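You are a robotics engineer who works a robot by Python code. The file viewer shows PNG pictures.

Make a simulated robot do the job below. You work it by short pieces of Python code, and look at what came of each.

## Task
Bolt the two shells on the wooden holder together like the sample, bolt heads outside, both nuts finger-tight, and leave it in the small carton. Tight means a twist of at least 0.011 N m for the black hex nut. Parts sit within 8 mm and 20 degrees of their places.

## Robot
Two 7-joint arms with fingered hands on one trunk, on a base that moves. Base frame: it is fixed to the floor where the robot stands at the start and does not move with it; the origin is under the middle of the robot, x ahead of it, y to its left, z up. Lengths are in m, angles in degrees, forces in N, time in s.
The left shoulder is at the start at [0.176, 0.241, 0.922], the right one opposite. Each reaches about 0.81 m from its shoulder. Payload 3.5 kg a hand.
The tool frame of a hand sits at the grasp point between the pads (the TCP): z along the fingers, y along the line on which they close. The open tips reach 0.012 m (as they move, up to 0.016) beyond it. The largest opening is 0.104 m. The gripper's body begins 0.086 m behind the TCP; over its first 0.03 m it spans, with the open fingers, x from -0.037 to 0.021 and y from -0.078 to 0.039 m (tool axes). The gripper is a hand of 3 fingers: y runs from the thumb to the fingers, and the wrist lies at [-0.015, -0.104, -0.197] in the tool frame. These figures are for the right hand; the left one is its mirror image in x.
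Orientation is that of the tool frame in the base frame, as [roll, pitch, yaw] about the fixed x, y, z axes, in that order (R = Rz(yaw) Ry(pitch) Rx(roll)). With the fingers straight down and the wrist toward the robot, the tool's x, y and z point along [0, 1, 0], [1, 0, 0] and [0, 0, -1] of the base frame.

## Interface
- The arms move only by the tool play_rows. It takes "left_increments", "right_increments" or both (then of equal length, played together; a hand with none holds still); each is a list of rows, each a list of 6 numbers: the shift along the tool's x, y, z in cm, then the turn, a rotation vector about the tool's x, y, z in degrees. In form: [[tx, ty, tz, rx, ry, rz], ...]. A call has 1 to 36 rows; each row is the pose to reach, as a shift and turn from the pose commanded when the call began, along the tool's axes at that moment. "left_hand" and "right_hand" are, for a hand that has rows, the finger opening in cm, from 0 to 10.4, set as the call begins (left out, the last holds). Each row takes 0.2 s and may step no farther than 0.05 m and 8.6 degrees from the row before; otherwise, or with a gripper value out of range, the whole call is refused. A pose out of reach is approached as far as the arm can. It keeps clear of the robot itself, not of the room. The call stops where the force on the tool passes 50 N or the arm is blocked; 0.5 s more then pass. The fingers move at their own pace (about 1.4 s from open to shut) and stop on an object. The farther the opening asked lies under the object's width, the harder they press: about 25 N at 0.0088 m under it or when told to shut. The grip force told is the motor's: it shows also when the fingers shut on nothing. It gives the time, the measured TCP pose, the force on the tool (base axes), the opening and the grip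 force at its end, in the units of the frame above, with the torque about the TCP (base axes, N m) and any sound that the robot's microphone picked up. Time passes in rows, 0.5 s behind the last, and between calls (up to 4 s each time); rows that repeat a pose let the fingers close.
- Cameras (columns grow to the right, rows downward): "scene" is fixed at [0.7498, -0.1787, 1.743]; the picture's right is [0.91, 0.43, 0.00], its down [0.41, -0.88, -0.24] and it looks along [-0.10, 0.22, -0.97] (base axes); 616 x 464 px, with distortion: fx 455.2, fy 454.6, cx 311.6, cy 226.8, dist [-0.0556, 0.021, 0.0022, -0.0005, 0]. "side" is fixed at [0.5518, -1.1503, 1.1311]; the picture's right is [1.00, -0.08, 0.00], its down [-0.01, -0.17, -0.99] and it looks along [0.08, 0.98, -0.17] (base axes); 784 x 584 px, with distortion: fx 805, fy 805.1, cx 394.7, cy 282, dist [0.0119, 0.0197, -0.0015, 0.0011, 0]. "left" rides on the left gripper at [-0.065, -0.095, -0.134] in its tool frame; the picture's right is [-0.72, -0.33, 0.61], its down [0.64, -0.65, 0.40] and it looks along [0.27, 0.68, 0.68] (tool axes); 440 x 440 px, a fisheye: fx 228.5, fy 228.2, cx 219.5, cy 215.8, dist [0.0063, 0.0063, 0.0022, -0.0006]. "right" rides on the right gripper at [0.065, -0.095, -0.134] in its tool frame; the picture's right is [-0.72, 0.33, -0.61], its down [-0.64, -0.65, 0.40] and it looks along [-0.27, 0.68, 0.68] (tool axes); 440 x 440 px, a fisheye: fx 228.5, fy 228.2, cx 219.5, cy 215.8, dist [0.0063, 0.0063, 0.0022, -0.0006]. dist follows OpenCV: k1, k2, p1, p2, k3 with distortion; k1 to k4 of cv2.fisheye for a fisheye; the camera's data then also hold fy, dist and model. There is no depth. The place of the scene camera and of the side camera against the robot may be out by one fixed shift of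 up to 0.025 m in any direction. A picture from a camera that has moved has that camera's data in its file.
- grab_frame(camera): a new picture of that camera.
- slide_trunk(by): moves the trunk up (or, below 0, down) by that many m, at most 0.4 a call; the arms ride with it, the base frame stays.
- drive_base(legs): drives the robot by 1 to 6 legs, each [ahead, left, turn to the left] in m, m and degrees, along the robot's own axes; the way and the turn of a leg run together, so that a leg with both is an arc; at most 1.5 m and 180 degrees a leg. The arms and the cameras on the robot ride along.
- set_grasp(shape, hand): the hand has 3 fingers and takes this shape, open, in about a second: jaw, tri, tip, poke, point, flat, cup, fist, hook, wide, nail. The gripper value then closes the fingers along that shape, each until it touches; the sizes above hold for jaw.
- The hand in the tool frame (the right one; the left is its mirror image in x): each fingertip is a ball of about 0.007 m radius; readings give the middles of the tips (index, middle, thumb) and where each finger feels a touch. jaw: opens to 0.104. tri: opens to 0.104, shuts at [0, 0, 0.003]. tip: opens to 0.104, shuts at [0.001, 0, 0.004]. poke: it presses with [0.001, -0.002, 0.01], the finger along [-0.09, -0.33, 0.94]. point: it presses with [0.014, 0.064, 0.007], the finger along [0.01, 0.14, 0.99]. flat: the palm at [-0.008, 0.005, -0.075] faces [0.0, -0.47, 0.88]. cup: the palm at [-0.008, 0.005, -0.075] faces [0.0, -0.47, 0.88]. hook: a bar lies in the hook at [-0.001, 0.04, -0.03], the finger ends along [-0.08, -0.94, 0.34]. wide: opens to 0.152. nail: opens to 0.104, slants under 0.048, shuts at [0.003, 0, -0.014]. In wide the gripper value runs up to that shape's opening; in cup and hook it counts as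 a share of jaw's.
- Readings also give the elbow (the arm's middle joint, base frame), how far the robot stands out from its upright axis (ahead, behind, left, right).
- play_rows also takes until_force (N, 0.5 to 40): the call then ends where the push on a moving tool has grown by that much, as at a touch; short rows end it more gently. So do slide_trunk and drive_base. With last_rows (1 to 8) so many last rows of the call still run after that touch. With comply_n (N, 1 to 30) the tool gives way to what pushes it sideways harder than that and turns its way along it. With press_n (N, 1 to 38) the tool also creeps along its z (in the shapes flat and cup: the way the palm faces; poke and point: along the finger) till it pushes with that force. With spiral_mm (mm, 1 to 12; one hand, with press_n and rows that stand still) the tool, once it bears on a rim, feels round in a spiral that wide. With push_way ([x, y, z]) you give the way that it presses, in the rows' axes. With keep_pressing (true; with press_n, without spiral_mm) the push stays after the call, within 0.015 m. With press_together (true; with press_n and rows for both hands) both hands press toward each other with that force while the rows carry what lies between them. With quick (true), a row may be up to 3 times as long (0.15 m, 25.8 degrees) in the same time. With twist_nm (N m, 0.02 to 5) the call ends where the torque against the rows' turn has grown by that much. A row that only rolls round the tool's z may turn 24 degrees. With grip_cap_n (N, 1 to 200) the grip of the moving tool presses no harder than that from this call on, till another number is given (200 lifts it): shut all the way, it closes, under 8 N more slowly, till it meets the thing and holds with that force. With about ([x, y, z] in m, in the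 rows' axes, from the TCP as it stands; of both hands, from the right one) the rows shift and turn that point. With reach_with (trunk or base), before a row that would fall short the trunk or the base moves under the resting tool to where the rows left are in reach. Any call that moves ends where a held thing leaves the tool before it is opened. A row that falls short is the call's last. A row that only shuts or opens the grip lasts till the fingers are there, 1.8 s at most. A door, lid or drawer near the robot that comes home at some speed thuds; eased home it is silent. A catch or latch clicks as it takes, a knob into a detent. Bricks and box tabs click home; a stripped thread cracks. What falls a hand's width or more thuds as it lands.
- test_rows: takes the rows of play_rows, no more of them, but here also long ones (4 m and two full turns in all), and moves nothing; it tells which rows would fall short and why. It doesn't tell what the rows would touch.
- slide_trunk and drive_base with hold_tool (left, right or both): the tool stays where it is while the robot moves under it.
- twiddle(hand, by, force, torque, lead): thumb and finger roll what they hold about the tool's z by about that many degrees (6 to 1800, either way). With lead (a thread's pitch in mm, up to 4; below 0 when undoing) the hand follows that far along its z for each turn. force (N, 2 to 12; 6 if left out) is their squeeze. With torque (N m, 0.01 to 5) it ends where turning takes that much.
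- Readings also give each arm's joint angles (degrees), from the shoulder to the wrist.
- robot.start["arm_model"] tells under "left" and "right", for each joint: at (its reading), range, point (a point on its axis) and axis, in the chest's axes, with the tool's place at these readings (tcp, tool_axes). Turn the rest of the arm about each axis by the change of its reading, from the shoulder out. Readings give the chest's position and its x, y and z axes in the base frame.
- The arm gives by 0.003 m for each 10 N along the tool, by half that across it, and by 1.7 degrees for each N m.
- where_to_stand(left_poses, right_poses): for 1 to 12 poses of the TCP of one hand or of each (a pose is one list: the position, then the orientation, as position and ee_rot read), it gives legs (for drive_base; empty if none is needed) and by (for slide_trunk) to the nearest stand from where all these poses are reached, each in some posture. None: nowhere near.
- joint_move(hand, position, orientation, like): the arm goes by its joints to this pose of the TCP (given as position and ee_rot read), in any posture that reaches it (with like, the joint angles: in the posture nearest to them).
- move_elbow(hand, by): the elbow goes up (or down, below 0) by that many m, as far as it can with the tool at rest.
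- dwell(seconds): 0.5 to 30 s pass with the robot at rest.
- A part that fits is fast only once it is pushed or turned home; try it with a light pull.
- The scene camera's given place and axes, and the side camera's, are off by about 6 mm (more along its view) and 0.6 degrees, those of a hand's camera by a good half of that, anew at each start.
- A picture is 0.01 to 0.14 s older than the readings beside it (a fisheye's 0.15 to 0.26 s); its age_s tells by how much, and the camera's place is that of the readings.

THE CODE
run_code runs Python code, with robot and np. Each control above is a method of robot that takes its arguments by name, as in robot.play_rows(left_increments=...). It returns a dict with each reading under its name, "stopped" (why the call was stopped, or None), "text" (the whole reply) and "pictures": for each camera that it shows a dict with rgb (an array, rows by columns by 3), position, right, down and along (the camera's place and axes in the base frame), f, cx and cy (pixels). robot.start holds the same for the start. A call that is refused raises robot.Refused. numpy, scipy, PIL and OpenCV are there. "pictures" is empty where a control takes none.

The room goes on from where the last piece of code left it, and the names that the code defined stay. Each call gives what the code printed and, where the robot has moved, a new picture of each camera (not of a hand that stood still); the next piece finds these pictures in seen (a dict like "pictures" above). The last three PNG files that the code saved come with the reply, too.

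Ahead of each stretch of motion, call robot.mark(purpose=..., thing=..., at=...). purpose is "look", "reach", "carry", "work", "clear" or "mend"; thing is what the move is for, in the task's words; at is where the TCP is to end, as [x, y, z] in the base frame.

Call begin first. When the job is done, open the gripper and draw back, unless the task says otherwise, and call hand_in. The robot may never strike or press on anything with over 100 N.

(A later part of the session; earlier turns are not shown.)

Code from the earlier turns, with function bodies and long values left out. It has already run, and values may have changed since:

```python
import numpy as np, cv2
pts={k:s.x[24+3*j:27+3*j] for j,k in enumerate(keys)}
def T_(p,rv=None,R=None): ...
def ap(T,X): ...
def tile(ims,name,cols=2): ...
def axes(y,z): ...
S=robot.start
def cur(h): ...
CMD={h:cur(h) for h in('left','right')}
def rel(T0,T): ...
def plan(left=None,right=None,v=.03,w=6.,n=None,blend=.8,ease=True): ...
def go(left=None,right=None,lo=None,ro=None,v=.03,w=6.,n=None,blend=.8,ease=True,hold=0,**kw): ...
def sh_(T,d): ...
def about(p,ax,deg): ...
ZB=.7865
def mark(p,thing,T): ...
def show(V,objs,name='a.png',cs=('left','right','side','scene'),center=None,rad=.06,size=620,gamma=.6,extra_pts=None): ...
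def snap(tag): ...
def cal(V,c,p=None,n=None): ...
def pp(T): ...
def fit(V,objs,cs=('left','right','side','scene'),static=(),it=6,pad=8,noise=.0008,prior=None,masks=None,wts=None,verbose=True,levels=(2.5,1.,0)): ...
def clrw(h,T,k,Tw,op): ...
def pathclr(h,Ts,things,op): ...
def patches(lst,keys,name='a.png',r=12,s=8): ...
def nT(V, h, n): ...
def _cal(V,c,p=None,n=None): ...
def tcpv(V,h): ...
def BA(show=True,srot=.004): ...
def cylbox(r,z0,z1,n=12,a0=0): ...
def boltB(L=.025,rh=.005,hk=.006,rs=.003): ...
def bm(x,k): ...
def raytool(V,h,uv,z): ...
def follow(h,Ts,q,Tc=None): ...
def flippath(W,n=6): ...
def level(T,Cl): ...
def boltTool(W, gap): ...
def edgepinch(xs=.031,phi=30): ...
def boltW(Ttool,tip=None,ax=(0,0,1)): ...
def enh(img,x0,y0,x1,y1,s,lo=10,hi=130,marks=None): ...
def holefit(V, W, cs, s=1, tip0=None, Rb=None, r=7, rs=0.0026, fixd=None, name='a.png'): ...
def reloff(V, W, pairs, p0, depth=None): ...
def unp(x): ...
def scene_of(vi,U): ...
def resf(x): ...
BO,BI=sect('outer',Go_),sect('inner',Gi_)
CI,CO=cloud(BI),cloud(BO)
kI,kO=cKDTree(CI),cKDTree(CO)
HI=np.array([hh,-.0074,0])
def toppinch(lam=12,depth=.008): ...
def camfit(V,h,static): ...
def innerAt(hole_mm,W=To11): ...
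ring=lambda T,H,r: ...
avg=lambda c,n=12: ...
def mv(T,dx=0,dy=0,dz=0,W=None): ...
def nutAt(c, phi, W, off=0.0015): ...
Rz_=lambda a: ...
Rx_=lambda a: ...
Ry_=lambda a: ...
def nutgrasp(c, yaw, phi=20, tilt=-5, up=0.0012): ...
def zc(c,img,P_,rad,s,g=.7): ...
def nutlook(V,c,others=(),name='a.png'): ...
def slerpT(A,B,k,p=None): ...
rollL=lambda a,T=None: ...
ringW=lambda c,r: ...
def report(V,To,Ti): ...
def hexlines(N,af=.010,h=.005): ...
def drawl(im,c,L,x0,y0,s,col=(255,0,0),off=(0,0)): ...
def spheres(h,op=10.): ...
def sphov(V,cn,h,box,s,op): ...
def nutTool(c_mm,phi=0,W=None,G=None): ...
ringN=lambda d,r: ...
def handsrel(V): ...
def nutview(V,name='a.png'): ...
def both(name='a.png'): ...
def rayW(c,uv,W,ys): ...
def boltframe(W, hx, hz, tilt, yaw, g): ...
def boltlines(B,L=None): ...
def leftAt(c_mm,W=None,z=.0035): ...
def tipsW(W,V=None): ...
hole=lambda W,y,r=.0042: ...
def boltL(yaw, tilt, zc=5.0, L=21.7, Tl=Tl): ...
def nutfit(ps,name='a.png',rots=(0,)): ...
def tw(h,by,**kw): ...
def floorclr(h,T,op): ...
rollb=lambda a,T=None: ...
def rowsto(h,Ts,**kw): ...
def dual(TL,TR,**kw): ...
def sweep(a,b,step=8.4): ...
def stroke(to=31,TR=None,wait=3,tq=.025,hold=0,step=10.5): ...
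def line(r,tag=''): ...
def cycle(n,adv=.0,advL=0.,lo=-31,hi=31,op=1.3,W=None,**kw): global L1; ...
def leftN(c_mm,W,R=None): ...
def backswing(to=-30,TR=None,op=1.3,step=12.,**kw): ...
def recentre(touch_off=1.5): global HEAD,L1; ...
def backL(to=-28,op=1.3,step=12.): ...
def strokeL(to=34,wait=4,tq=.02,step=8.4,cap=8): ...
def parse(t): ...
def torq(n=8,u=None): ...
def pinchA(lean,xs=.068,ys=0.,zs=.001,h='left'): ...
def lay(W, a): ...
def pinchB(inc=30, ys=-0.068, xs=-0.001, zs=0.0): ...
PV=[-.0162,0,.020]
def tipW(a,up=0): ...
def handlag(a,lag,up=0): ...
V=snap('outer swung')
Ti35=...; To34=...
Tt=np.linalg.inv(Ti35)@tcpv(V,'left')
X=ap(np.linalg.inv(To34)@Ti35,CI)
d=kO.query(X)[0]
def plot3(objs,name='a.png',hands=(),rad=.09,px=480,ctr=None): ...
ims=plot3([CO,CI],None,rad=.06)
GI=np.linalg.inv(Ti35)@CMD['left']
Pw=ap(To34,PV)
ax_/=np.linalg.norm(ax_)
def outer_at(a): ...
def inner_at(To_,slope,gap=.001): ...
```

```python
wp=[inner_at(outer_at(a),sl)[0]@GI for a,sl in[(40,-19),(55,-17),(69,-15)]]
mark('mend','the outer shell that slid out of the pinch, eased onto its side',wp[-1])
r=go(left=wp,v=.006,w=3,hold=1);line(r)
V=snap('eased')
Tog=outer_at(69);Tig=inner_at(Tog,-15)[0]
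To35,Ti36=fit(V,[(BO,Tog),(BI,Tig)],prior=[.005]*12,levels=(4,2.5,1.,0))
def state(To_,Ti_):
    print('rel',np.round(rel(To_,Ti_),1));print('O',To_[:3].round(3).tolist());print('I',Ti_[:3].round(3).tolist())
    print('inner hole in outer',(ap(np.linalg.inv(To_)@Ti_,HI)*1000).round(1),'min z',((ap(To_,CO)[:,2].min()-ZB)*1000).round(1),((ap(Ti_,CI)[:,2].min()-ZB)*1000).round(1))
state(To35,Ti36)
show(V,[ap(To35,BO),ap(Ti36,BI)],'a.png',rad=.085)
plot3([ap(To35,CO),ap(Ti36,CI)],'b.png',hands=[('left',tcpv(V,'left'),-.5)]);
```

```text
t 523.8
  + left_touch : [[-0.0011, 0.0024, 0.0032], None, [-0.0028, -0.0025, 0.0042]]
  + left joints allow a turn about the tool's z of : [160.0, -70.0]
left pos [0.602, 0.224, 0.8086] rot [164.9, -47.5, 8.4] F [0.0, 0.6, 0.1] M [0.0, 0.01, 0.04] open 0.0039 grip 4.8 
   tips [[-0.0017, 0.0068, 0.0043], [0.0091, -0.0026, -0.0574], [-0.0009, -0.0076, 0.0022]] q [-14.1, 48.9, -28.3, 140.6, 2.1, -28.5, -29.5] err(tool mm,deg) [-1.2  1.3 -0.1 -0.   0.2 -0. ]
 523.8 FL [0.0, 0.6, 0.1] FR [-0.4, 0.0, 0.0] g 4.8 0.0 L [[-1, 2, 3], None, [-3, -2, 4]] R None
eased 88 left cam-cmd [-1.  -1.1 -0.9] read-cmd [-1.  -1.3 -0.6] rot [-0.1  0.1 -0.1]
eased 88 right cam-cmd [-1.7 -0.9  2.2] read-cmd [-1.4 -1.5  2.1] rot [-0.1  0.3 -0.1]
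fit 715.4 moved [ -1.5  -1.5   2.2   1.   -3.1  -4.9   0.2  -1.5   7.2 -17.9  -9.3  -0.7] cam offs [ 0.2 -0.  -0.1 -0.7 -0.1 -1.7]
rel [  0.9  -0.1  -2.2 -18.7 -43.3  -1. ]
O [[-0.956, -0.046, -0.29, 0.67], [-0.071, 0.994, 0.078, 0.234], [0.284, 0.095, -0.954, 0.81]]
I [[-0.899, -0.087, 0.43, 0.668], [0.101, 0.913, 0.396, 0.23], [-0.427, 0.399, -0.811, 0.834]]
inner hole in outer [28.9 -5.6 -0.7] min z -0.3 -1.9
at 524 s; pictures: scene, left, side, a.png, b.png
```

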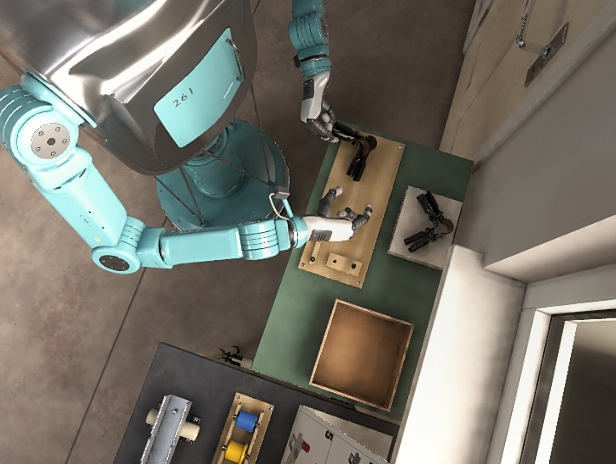

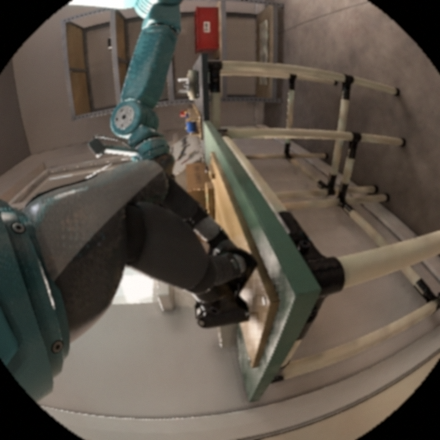

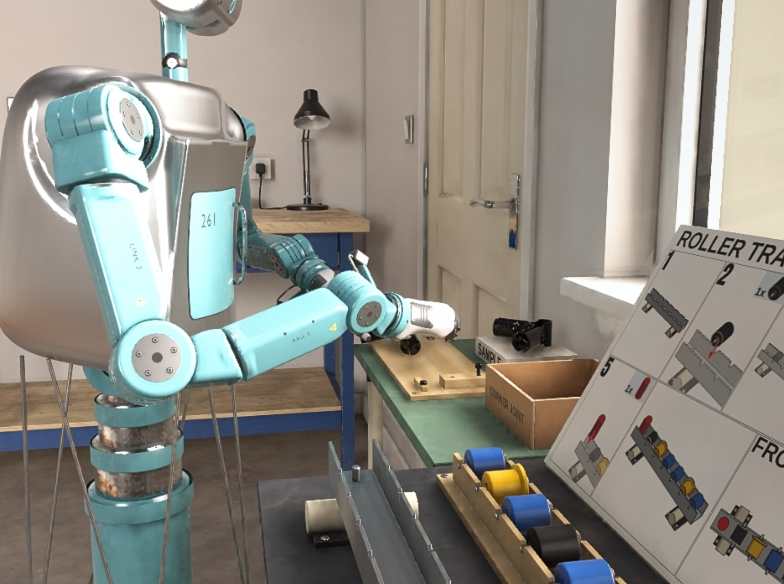

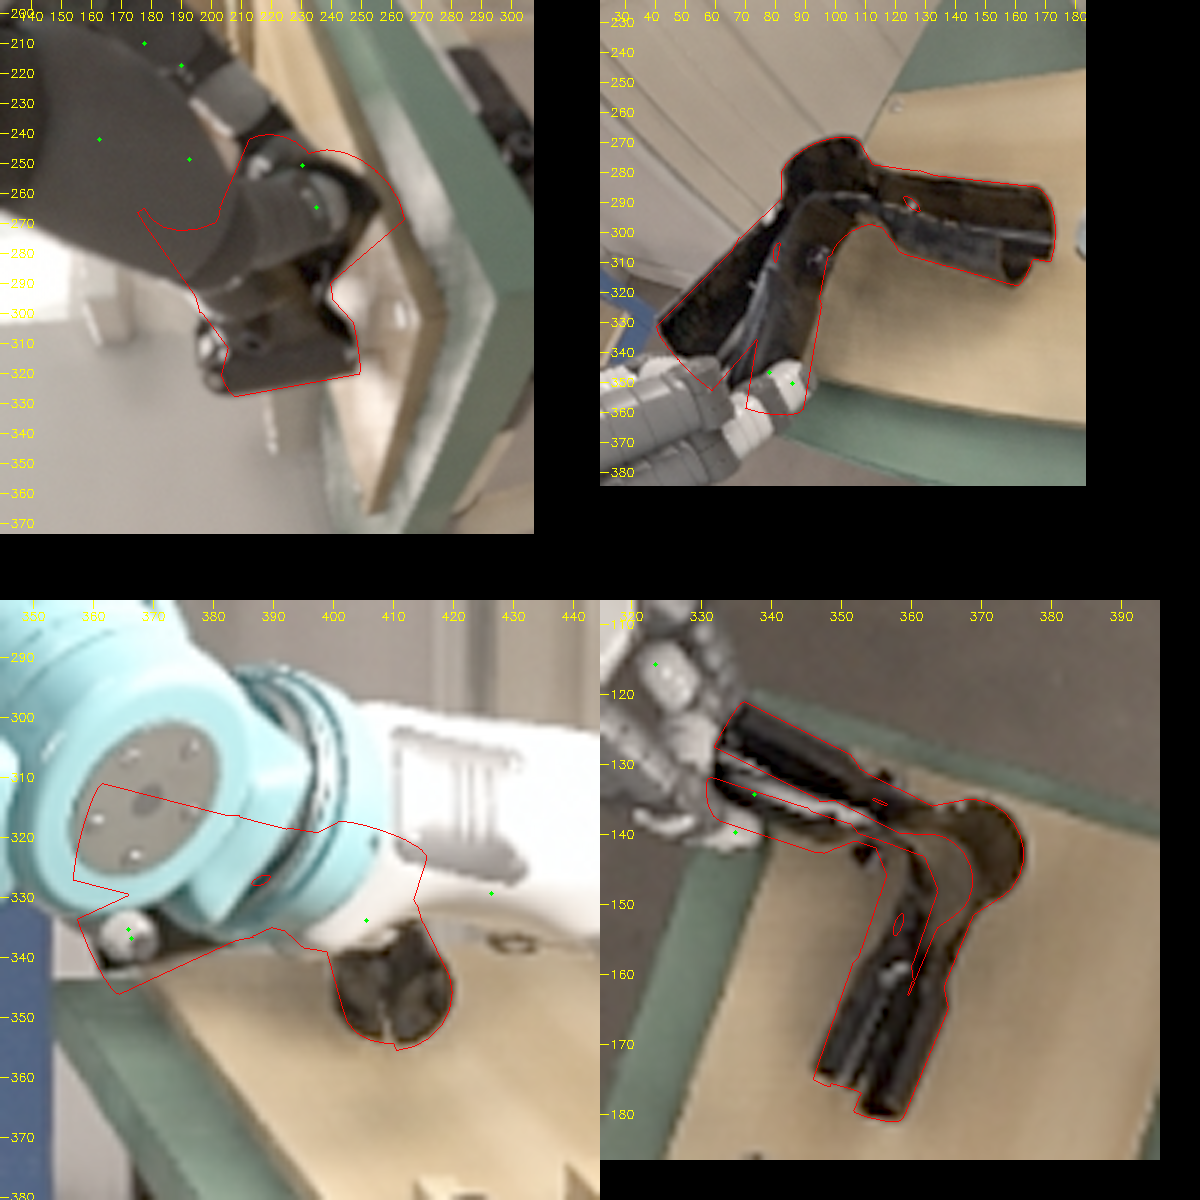

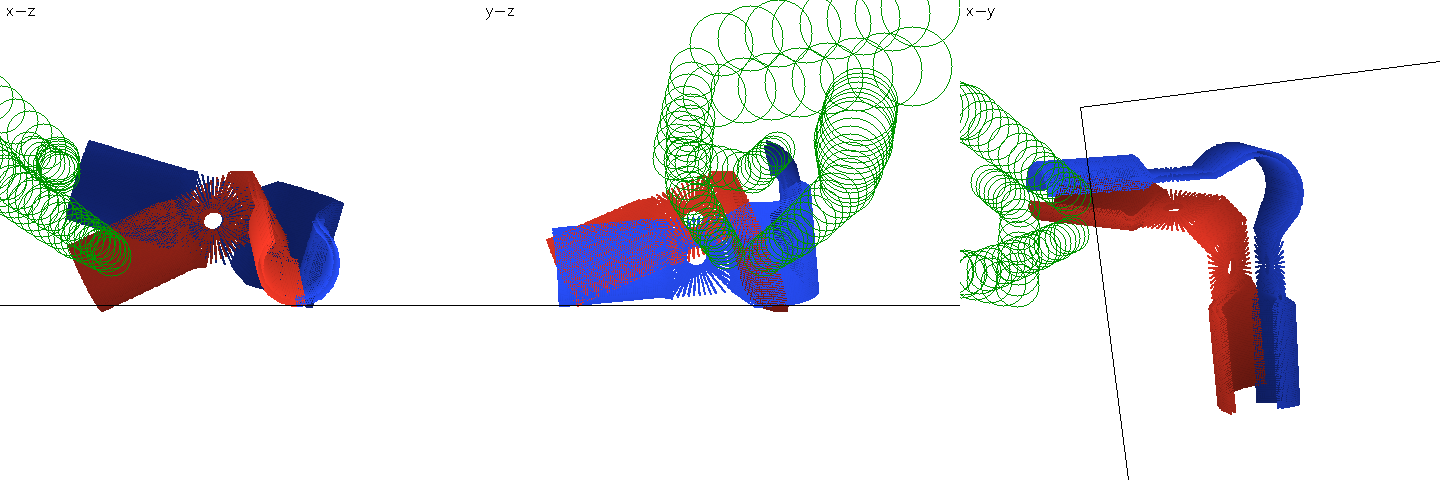

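```python
T0=CMD['left'].copy()
wp=[sh_(T0,[.005,0,.004]),sh_(T0,[.024,-.003,.004]),sh_(T0,[.031,-.004,-.001])]
mark('mend','the shells, slid back from the edge of the holder',wp[-1])
r=go(left=wp,v=.005,w=3,hold=1);line(r)
V=snap('pushed back')
d=[.031,-.004,0]
To36,Ti37=fit(V,[(BO,sh_(To35,d)),(BI,sh_(Ti36,d))],prior=[.005]*12,levels=(4,2.5,1.,0),cs=('right','side','scene'))
state(To36,Ti37)
show(V,[ap(To36,BO),ap(Ti37,BI)],'a.png',rad=.085)
plot3([ap(To36,CO),ap(Ti37,CI)],'b.png',hands=[('left',tcpv(V,'left'),-.5)]);
```

```text
t 525.9
  + left_touch : [[0.0001, 0.0018, 0.0031], None, [-0.003, -0.0024, 0.0032]]
  + left joints allow a turn about the tool's z of : [210.0, -60.0]
left pos [0.6339, 0.2212, 0.8073] rot [164.9, -47.5, 8.4] F [-0.2, -0.4, -0.3] M [0.0, 0.03, -0.01] open 0.0039 grip 4.8 
   tips [[-0.0017, 0.0068, 0.0043], [0.0091, -0.0026, -0.0574], [-0.0009, -0.0076, 0.0022]] q [-5.7, 49.7, -30.6, 136.8, 7.5, -29.0, -29.6] err(tool mm,deg) [-0.7 -0.   0.6 -0.   0.2 -0. ]
 525.9 FL [-0.2, -0.4, -0.3] FR [0.9, 0.2, 0.7] g 4.8 0.1 L [[0, 2, 3], None, [-3, -2, 3]] R None
pushed back 89 left cam-cmd [-1.1  1.1 -0.5] read-cmd [-0.1 -0.1 -0.9] rot [-0.1  0.2 -0.1]
pushed back 89 right cam-cmd [-1.7 -0.9  2.2] read-cmd [-1.4 -1.5  2.1] rot [-0.1  0.3 -0.1]
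fit 292.9 moved [ 0.2 -0.7  0.3  0.4 -0.5 -0.1 -0.2  0.7  2.9  7.   6.1  3.4] cam offs [ 0.4 -0.7 -0.6]
rel [  0.1   0.   -1.7 -12.7 -35.    4.9]
O [[-0.959, -0.05, -0.28, 0.701], [-0.072, 0.995, 0.07, 0.229], [0.275, 0.088, -0.957, 0.81]]
I [[-0.946, 0.03, 0.322, 0.704], [0.125, 0.952, 0.278, 0.228], [-0.298, 0.304, -0.905, 0.826]]
inner hole in outer [24.8 -2.8  0.9] min z -0.4 0.0
at 526 s; pictures: scene, left, side, a.png, b.png
```

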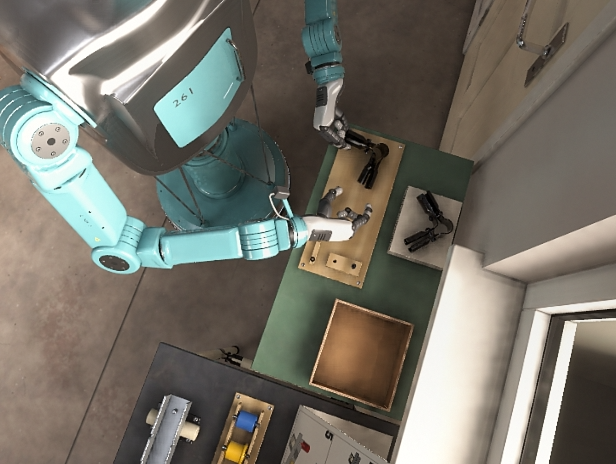

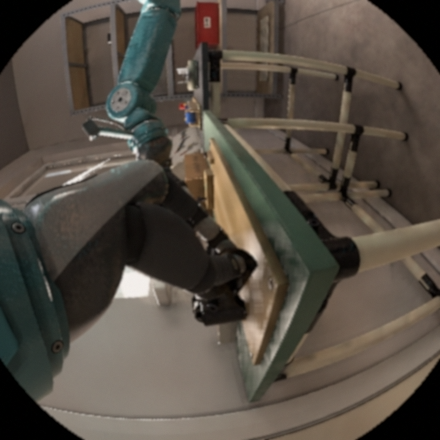

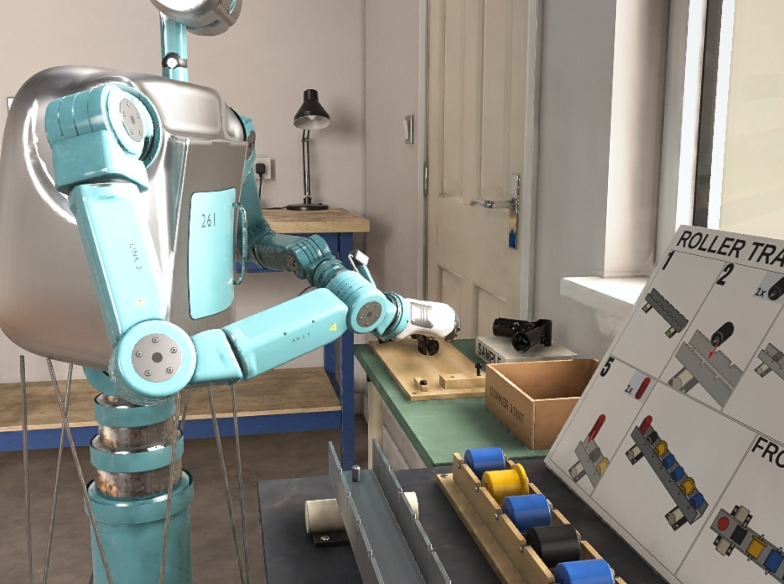

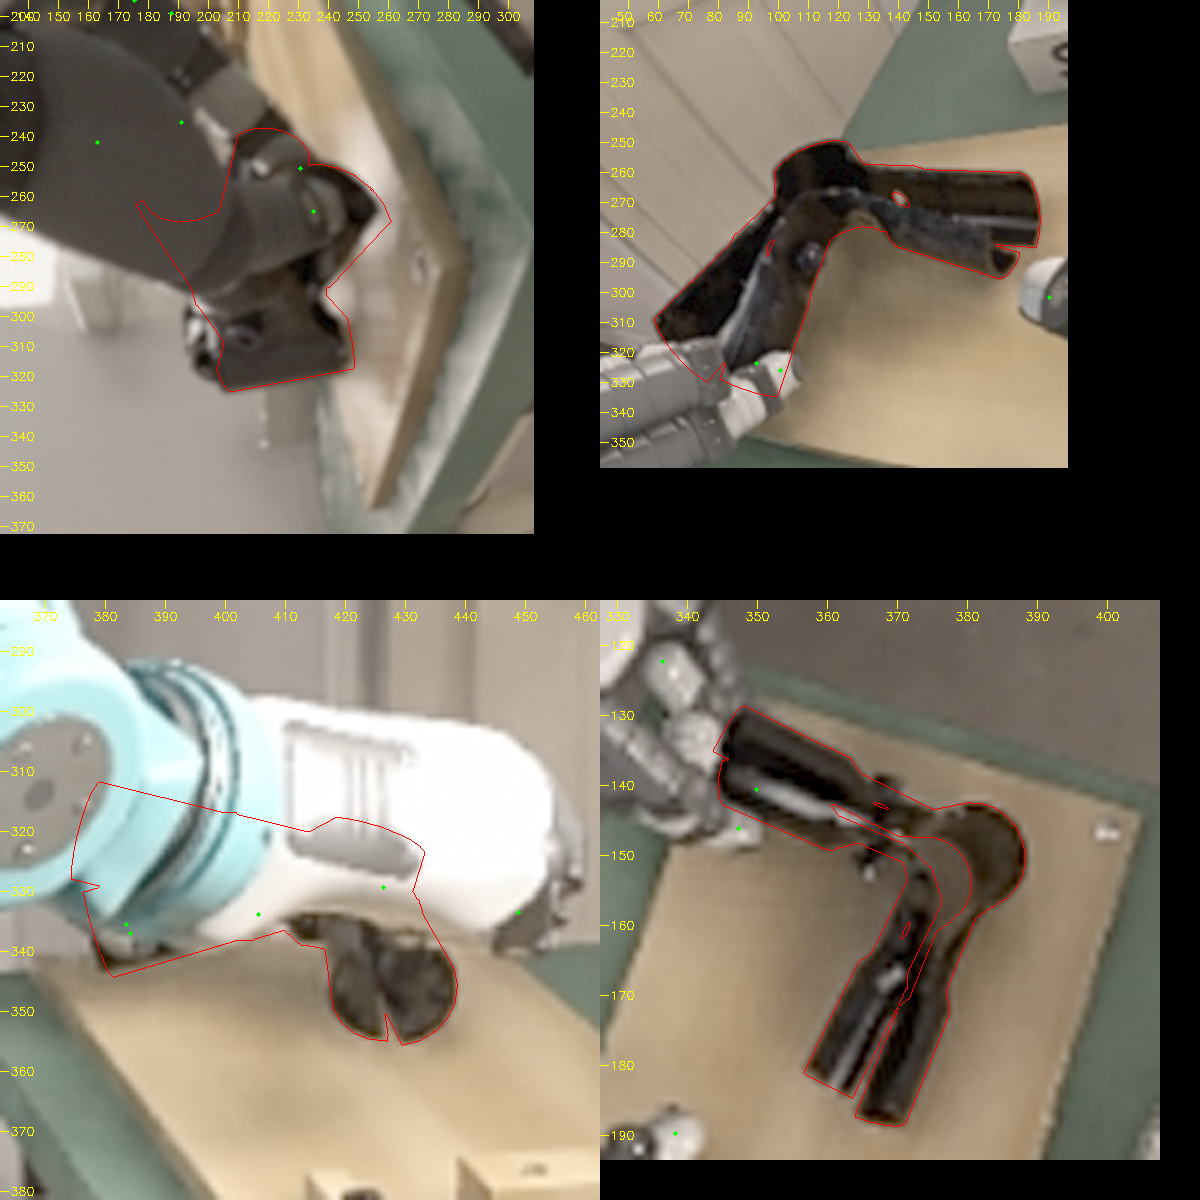

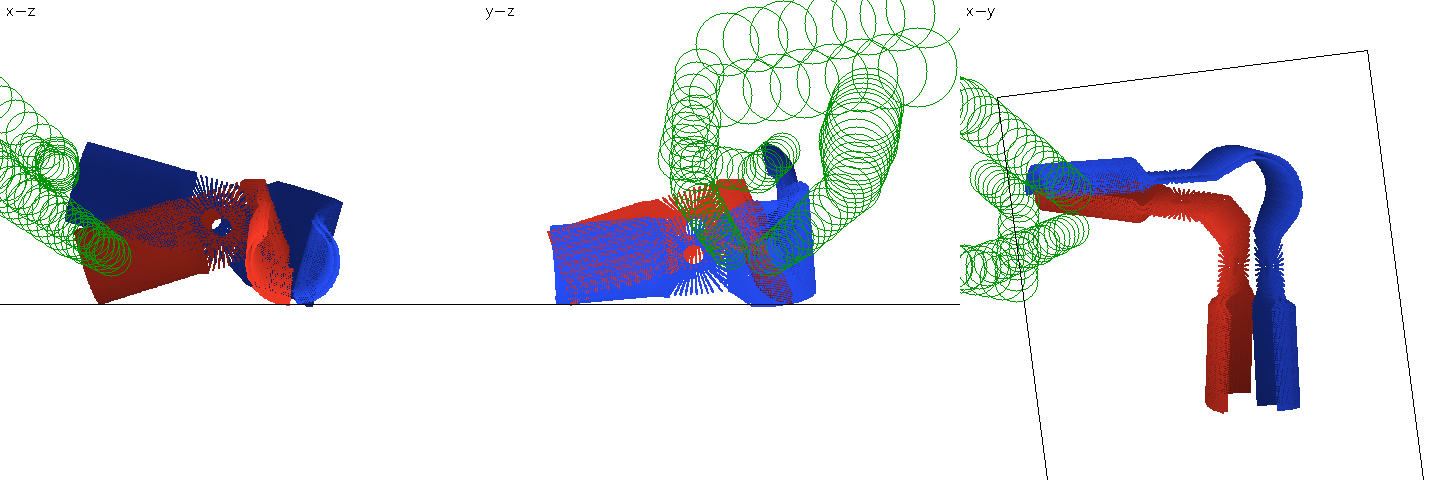

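```python
T0=CMD['left'].copy()
wp=[sh_(T0,[-.008,0,-.001]),sh_(T0,[-.022,.001,0]),sh_(T0,[-.045,.008,.018])]
mark('clear','the shells, lying on their side',wp[-1])
r=rowsto('left',[T0,T0]+plan(left=wp,v=.006,w=3)['left'],left_hand=1.2);line(r);print(r['text'][:60],[k for k in r if 'sound' in k])
V=snap('side pose')
Tog=To36@about(PV,[0,1,0],-18);Tig=Tog@T_([0,.002,.003],[0,0,0])
To37,Ti38=fit(V,[(BO,Tog),(BI,Tig)],prior=[.005]*12,levels=(4,2.5,1.,0))
state(To37,Ti38)
show(V,[ap(To37,BO),ap(Ti38,BI)],'a.png',rad=.085)
plot3([ap(To37,CO),ap(Ti38,CI)],'b.png');
```

```text
t 529.3
  + left hand out of reach, approached as far as the arm can : row 12 (row 12: joint 4 at its end (1 is at the shoulder); short by 0.006 m and 0.0 degrees)
  + left joints allow a turn about the tool's z of : [0.0, -60.0]
 529.3 FL [-0.6, -0.1, 0.4] FR [0.2, 0.0, 0.4] g 0.1 0.1 L None R None
t: 529.3
left_position: [0.5943, 0.2274, 0.8199]
left_ee_rot []
side pose 90 left cam-cmd [ 4.7 -1.6 -5.8] read-cmd [ 5.3 -1.9 -6.3] rot [-0.1  0.1 -0.1]
side pose 90 right cam-cmd [-1.7 -0.9  2.2] read-cmd [-1.4 -1.5  2.1] rot [-0.1  0.3 -0.1]
fit 414.5 moved [-0.4 -5.2 -1.7  1.  -1.5 -7.1 -4.6 -2.6 -0.4  5.8  5.8 -6.7] cam offs [ 0.1 -0.4  0.2 -0.4 -0.2 -0.9]
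rel [-0.3  0.5  1.   4.8  8.7  0.3]
O [[-0.98, -0.191, 0.062, 0.693], [-0.186, 0.98, 0.073, 0.225], [-0.075, 0.06, -0.995, 0.807]]
I [[-0.98, -0.186, -0.072, 0.695], [-0.183, 0.982, -0.039, 0.232], [0.078, -0.025, -0.997, 0.798]]
inner hole in outer [25.4 -1.7  4.8] min z -0.3 -2.2
at 529 s; pictures: scene, left, side, a.png, b.png
```

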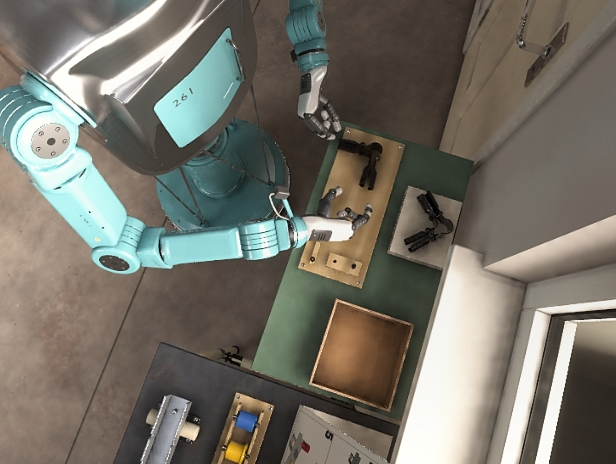

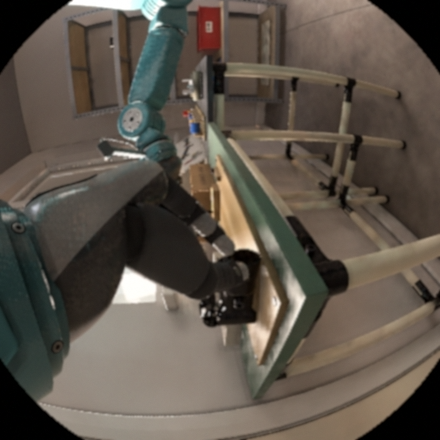

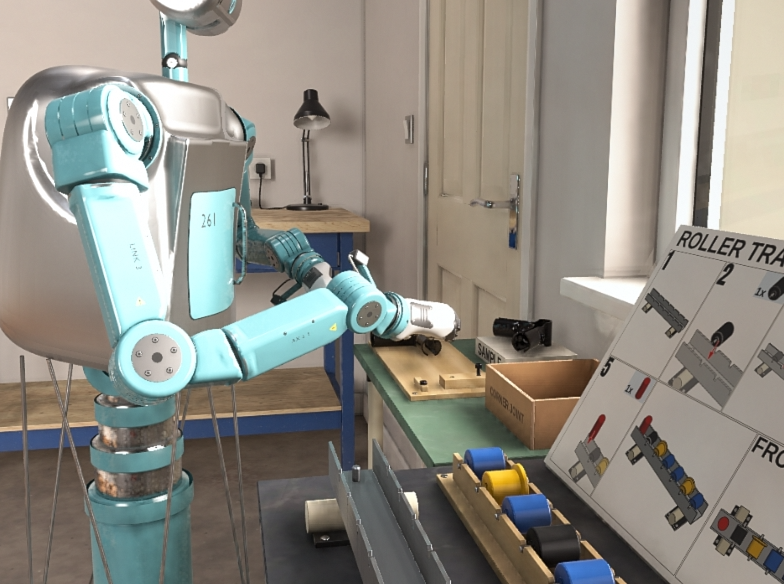

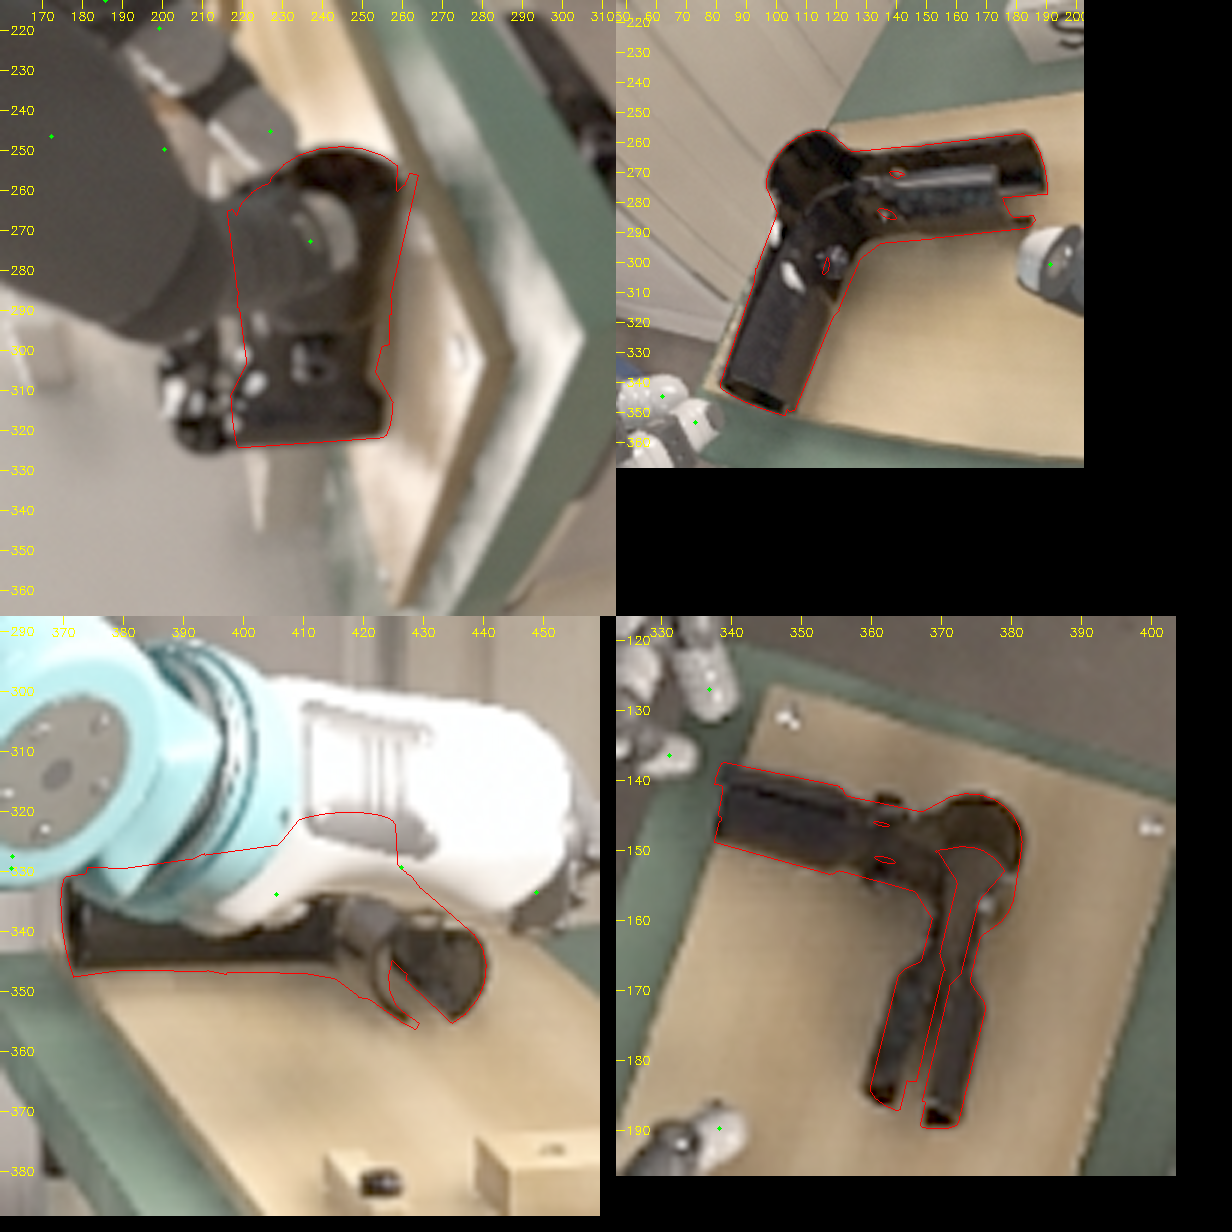

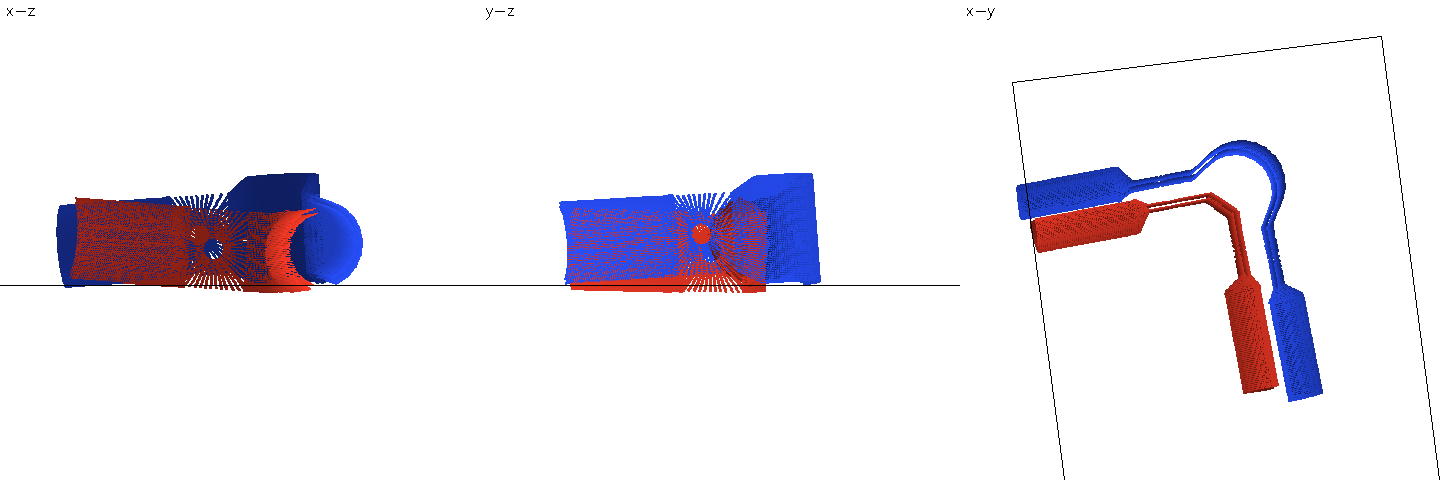

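```python
CMD['left']=cur('left')
To37,Ti38=fit(V,[(BO,To37),(BI,Ti38)],prior=[.005]*12,cs=('right','side','scene'));state(To37,Ti38)
def pinchO(inc=25,ys=-.072,zs=0.,xs=-.0152):
    l=np.radians(inc);z=np.array([0,np.cos(l),np.sin(l)])
    return T_(np.array([xs,ys,zs])-.0035*z,R=axes([-1,0,0],z))
for inc in(15,20,25,30):
    for ys in(-.073,-.070):
        for zs in (0,.002):
            T=To37@pinchO(inc,ys,zs)
            o=[]
            for op,dx in((1.5,0),(9,0),(9,-.001)):
                T=To37@pinchO(inc,ys,zs,-.0152+dx);o.append((clrw('right',T,kO,To37,op),clrw('right',T,kI,Ti38,op)))
            print(inc,ys,zs,o,'floor',floorclr('right',T,9))
```

```text
fit 349.0 moved [ 0.1 -0.3  0.2  0.5  0.4  0.  -0.8 -0.8 -0.1 -0.1  0.2  0.7] cam offs [-0.3 -0.3 -0.9]
rel [-0.4  0.5  0.9  4.2  8.4  1.1]
O [[-0.98, -0.19, 0.055, 0.693], [-0.187, 0.98, 0.062, 0.225], [-0.066, 0.05, -0.997, 0.807]]
I [[-0.982, -0.172, -0.076, 0.696], [-0.169, 0.985, -0.037, 0.231], [0.081, -0.024, -0.996, 0.798]]
inner hole in outer [24.3 -2.1  4.6] min z -0.1 -2.3
15 -0.073 0 [(-0.3, 0.7), (3.1, -0.3), (2.4, 0.1)] floor 5.1
15 -0.073 0.002 [(-0.5, 2.3), (2.9, 1.0), (2.0, 1.5)] floor 3.1
15 -0.07 0 [(-0.3, -0.9), (2.8, -2.0), (2.2, -1.6)] floor 5.3
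15 -0.07 0.002 [(-0.5, 0.6), (2.9, -0.8), (2.0, -0.3)] floor 3.3
20 -0.073 0 [(-0.3, -0.0), (2.3, -0.9), (1.7, -0.6)] floor 9.4
20 -0.073 0.002 [(-0.5, 1.6), (2.9, 0.3), (2.0, 0.8)] floor 7.4
20 -0.07 0 [(-0.3, -1.9), (2.0, -2.8), (1.3, -2.4)] floor 9.5
20 -0.07 0.002 [(-0.5, -0.3), (2.9, -1.7), (2.0, -1.2)] floor 7.5
25 -0.073 0 [(-0.3, -0.8), (1.6, -1.6), (1.0, -1.4)] floor 9.4
25 -0.073 0.002 [(-0.5, 0.7), (2.9, -0.3), (2.0, 0.1)] floor 7.4
25 -0.07 0 [(-1.1, -2.8), (1.2, -3.6), (0.5, -3.3)] floor 9.6
25 -0.07 0.002 [(-0.5, -1.3), (2.6, -2.5), (1.9, -2.0)] floor 7.6
30 -0.073 0 [(-1.2, -1.5), (0.9, -2.3), (0.3, -2.1)] floor 9.4
30 -0.073 0.002 [(-0.5, -0.3), (2.3, -1.1), (1.6, -0.8)] floor 7.5
30 -0.07 0 [(-1.9, -3.8), (0.6, -4.5), (-0.2, -4.3)] floor 9.6
30 -0.07 0.002 [(-0.5, -2.3), (1.8, -3.4), (1.1, -2.9)] floor 7.6
at 529 s; pictures: none, as the robot has not moved
```

```python
GO=pinchO(20,-.071,.002)
PR=To37@GO
def along(T,W,dy):return mv(T,0,dy,0,W)
pre=along(PR,To37,-24)
pre=sh_(pre,[0,0,.002])
Pn=plan(right=pre,v=.014,w=4)['right'];pathclr('right',Pn,[('O',kO,To37),('I',kI,Ti38)],30);print([floorclr('right',T,30) for T in Pn])
mark('reach','the outer shell by its free leg',PR)
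r=go(right=pre,ro=1.0,v=.012,w=4,hold=1)
V=snap('pre pinch B')
To38,Ti39=fit(V,[(BO,To37),(BI,Ti38)],prior=[.01]*12,cs=('right','side','scene'));state(To38,Ti39);print(np.round(rel(To37,To38),2))
tipsW(To38,V)
show(V,[ap(To38,BO),ap(Ti39,BI)],'a.png',rad=.06,center=ap(To38,[0,-.05,0]),cs=('right','side','scene'))
```

```text
O [38.1, 33.2, 28.2, 23.8, 20.3, 18.1, 15.8, 15.1]
I [44.7, 38.6, 32.2, 26.0, 20.4, 15.7, 12.6, 11.4]
holder [37.5, 33.3, 28.5, 23.8, 19.0, 14.1, 9.7, 7.5]
[37.5, 33.3, 28.5, 23.8, 19.0, 14.1, 9.7, 7.5]
t 531.4
  + right joints allow a turn about the tool's z of : [120.0, -40.0]
right pos [0.7248, 0.1304, 0.807] rot [168.8, -71.7, 110.8] F [-3.5, 1.2, 4.9] M [-0.63, 0.09, -0.43] open 0.0095 grip 0.1 
   tips [[0.0007, 0.011, 0.0039], [-0.0088, -0.0032, -0.047], [0.0001, -0.0123, 0.0024]] q [35.9, 10.8, -39.5, 71.7, 99.8, -41.1, -5.1] err(tool mm,deg) [ 2.7 -1.3 -1.8 -0.5 -0.9  0.5]
pre pinch B 91 left cam-cmd [-1.8 -0.3  1.6] read-cmd [-1.  -0.6  1.4] rot [-0.1 -0.1 -0.1]
pre pinch B 91 right cam-cmd [-0.5 -1.3  4.4] read-cmd [-1.3 -1.2  3. ] rot [-0.6 -0.7  0.4]
fit 984.5 moved [-1.1 -2.2 -2.7  2.6 -0.1  2.3 -0.  -4.7 -6.6 -1.2 -5.5  3.2] cam offs [0.  0.4 0.8]
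rel [-0.5  0.2  0.1  0.2  2.2  1.9]
O [[-0.988, -0.141, 0.066, 0.695], [-0.141, 0.99, 0.011, 0.222], [-0.067, 0.002, -0.998, 0.809]]
I [[-0.994, -0.107, 0.029, 0.699], [-0.107, 0.994, 0.002, 0.225], [-0.029, -0.001, -1.0, 0.808]]
inner hole in outer [23.8 -4.3  0.3] min z 1.7 3.8
[-0.16 -0.28 -0.22  2.95 -0.12  2.67]
left tips [[99.9, 5.3, -18.5], [94.9, 31.8, -15.5]] TCP [ 99.3  19.  -19.4]
right tips [[-28.7, -90.9, 1.3], [-5.5, -93.3, 1.3]] TCP [-17.9 -95.2   0.7]
at 531 s; pictures: scene, right, side, a.png
```

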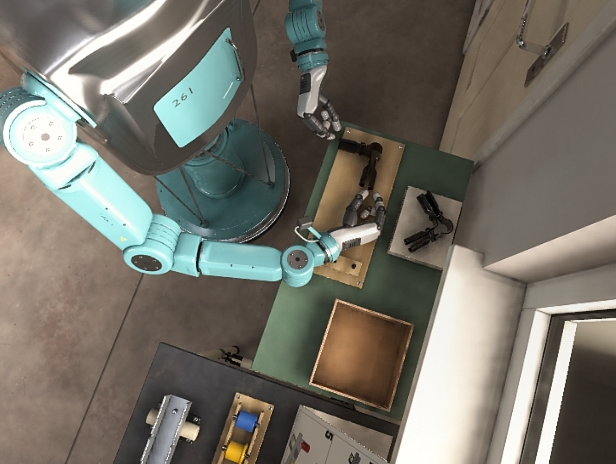

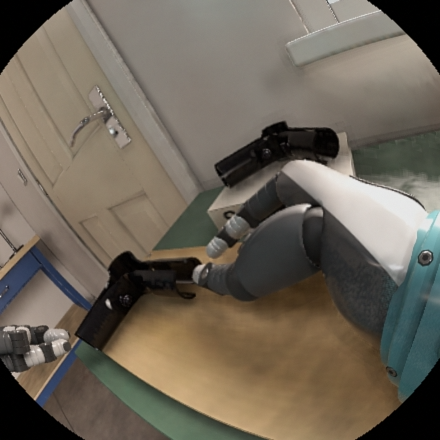

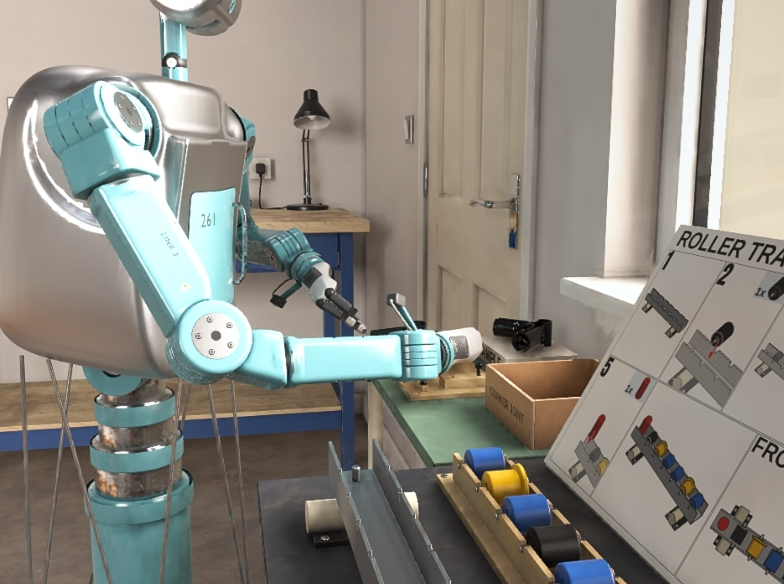

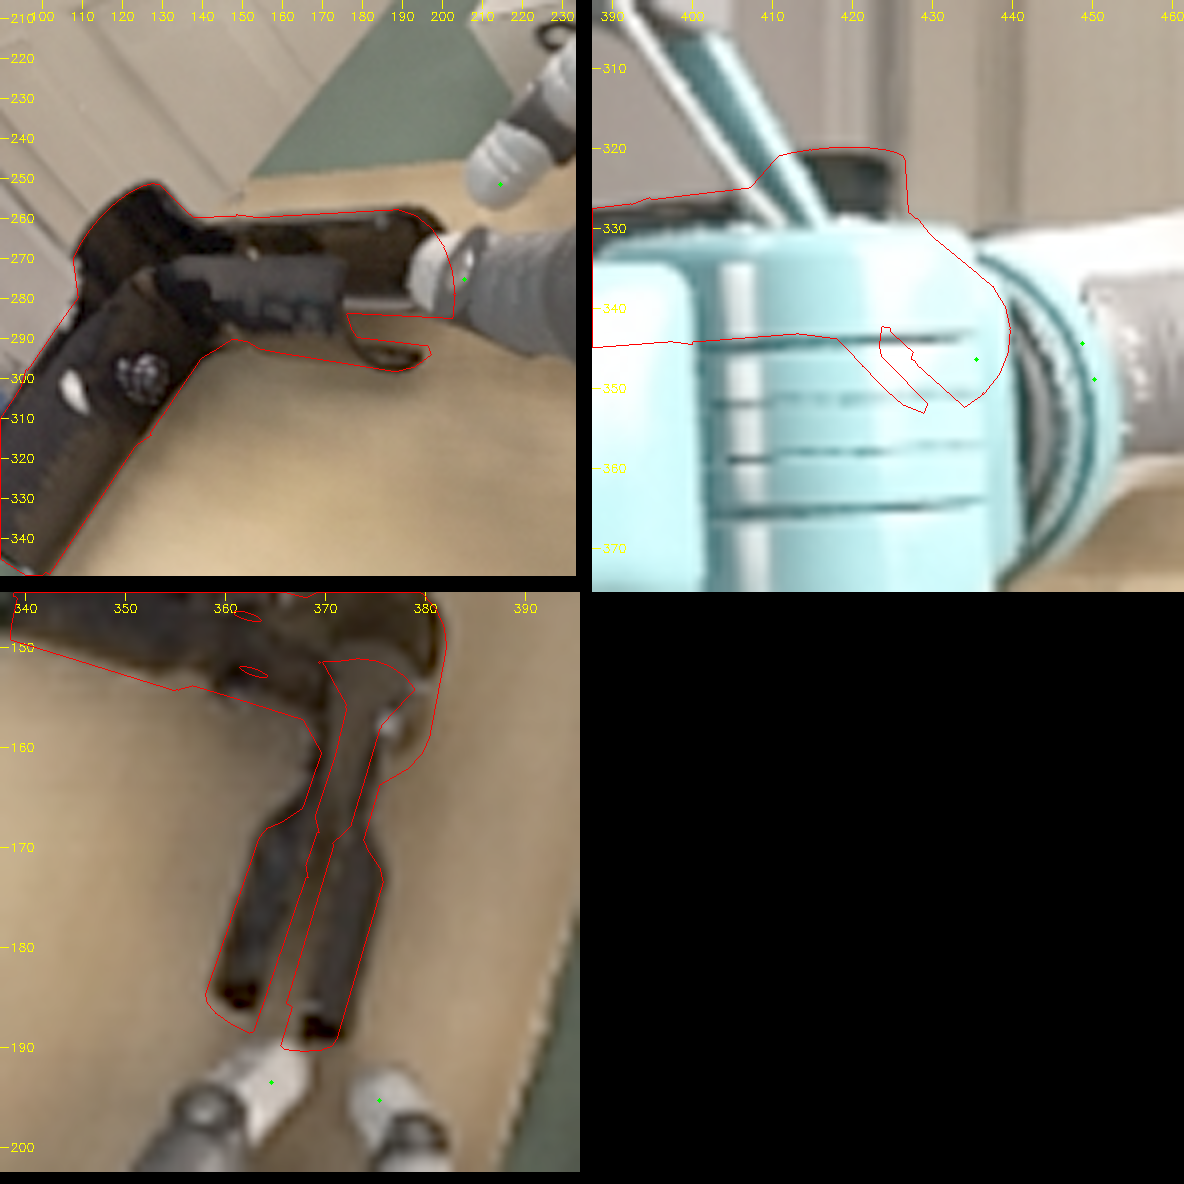

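```python
GO=pinchO(29,-.0715,.0025)
PR=To37@GO
pre=sh_(along(PR,To37,-21),[0,0,.001])
mark('mend','the right hand, off the bolt block',pre)
r=go(right=pre,v=.006,w=3,hold=2);line(r)
V=snap('pre pinch B2')
To38,Ti39=fit(V,[(BO,To37),(BI,Ti38)],prior=[.02]*12,cs=('right','scene'));state(To38,Ti39);print(np.round(rel(To37,To38),2))
tipsW(To38,V);tipsW(To37,V)
show(V,[ap(To38,BO),ap(Ti39,BI)],'a.png',rad=.06,center=ap(To38,[0,-.05,0]),cs=('right','side','scene'))
cC=cal(V,'scene');cS=cal(V,'side');P_=np.array([pts['n2'],pts['b2']])
tile([zc(cC,avg('scene',6),P_,35,9),zc(cS,avg('side',6),P_,45,7)],'b.png')
```

```text
t 532.9
  + left_mean force : [0.37, -0.06, 0.21]
  + right_mean force : [0.13, -0.26, -0.38]
  + right joints allow a turn about the tool's z of : [130.0, -50.0]
right pos [0.7235, 0.1318, 0.8049] rot [171.1, -63.9, 109.2] F [0.4, 0.5, -0.1] M [0.05, -0.02, 0.01] open 0.0095 grip 0.0 
   tips [[0.0007, 0.011, 0.0039], [-0.0088, -0.0032, -0.047], [0.0001, -0.0123, 0.0024]] q [38.4, 13.8, -44.6, 77.1, 89.6, -38.0, 4.3] err(tool mm,deg) [ 0.9 -2.4 -2.7  0.3  0.3 -0.3]
 532.9 FL [0.37, -0.06, 0.21] FR [0.13, -0.26, -0.38] g 0.1 0.0 L None R None
pre pinch B2 92 left cam-cmd [-1.5 -0.4  1.7] read-cmd [-0.6 -0.7  1.4] rot [-0.1 -0.1 -0.1]
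pre pinch B2 92 right cam-cmd [-0.6 -1.8  2.8] read-cmd [-2.1 -2.4  1.8] rot [ 0.2  0.5 -0.2]
fit 251.0 moved [-0.2 -1.5 -2.7  0.3 -0.3  1.1  0.7 -1.9 -3.9 -1.8 -2.   0.1] cam offs [-0.4  0.1 -0. ]
rel [-0.4  0.5  0.6  2.   6.3  0. ]
O [[-0.984, -0.168, 0.062, 0.693], [-0.164, 0.985, 0.057, 0.223], [-0.07, 0.046, -0.996, 0.809]]
I [[-0.985, -0.167, -0.042, 0.696], [-0.167, 0.986, 0.005, 0.229], [0.04, 0.012, -0.999, 0.804]]
inner hole in outer [24.8 -2.4  2.7] min z 2.1 1.4
[-0.05 -0.17 -0.27  0.34 -0.3   1.28]
left tips [[98.1, 7.4, -17.9], [92.5, 33.6, -13.8]] TCP [ 97.2  21.1 -18.2]
right tips [[-26.7, -90.7, 1.5], [-3.4, -92.9, 1.2]] TCP [-15.8 -94.7   0.2]
left tips [[97.5, 8.0, -20.0], [91.4, 34.0, -15.7]] TCP [ 96.3  21.6 -20.2]
right tips [[-25.1, -93.0, -1.8], [-1.8, -94.7, -2.0]] TCP [-14.1 -96.8  -3.1]
at 533 s; pictures: scene, right, side, a.png, b.png
```

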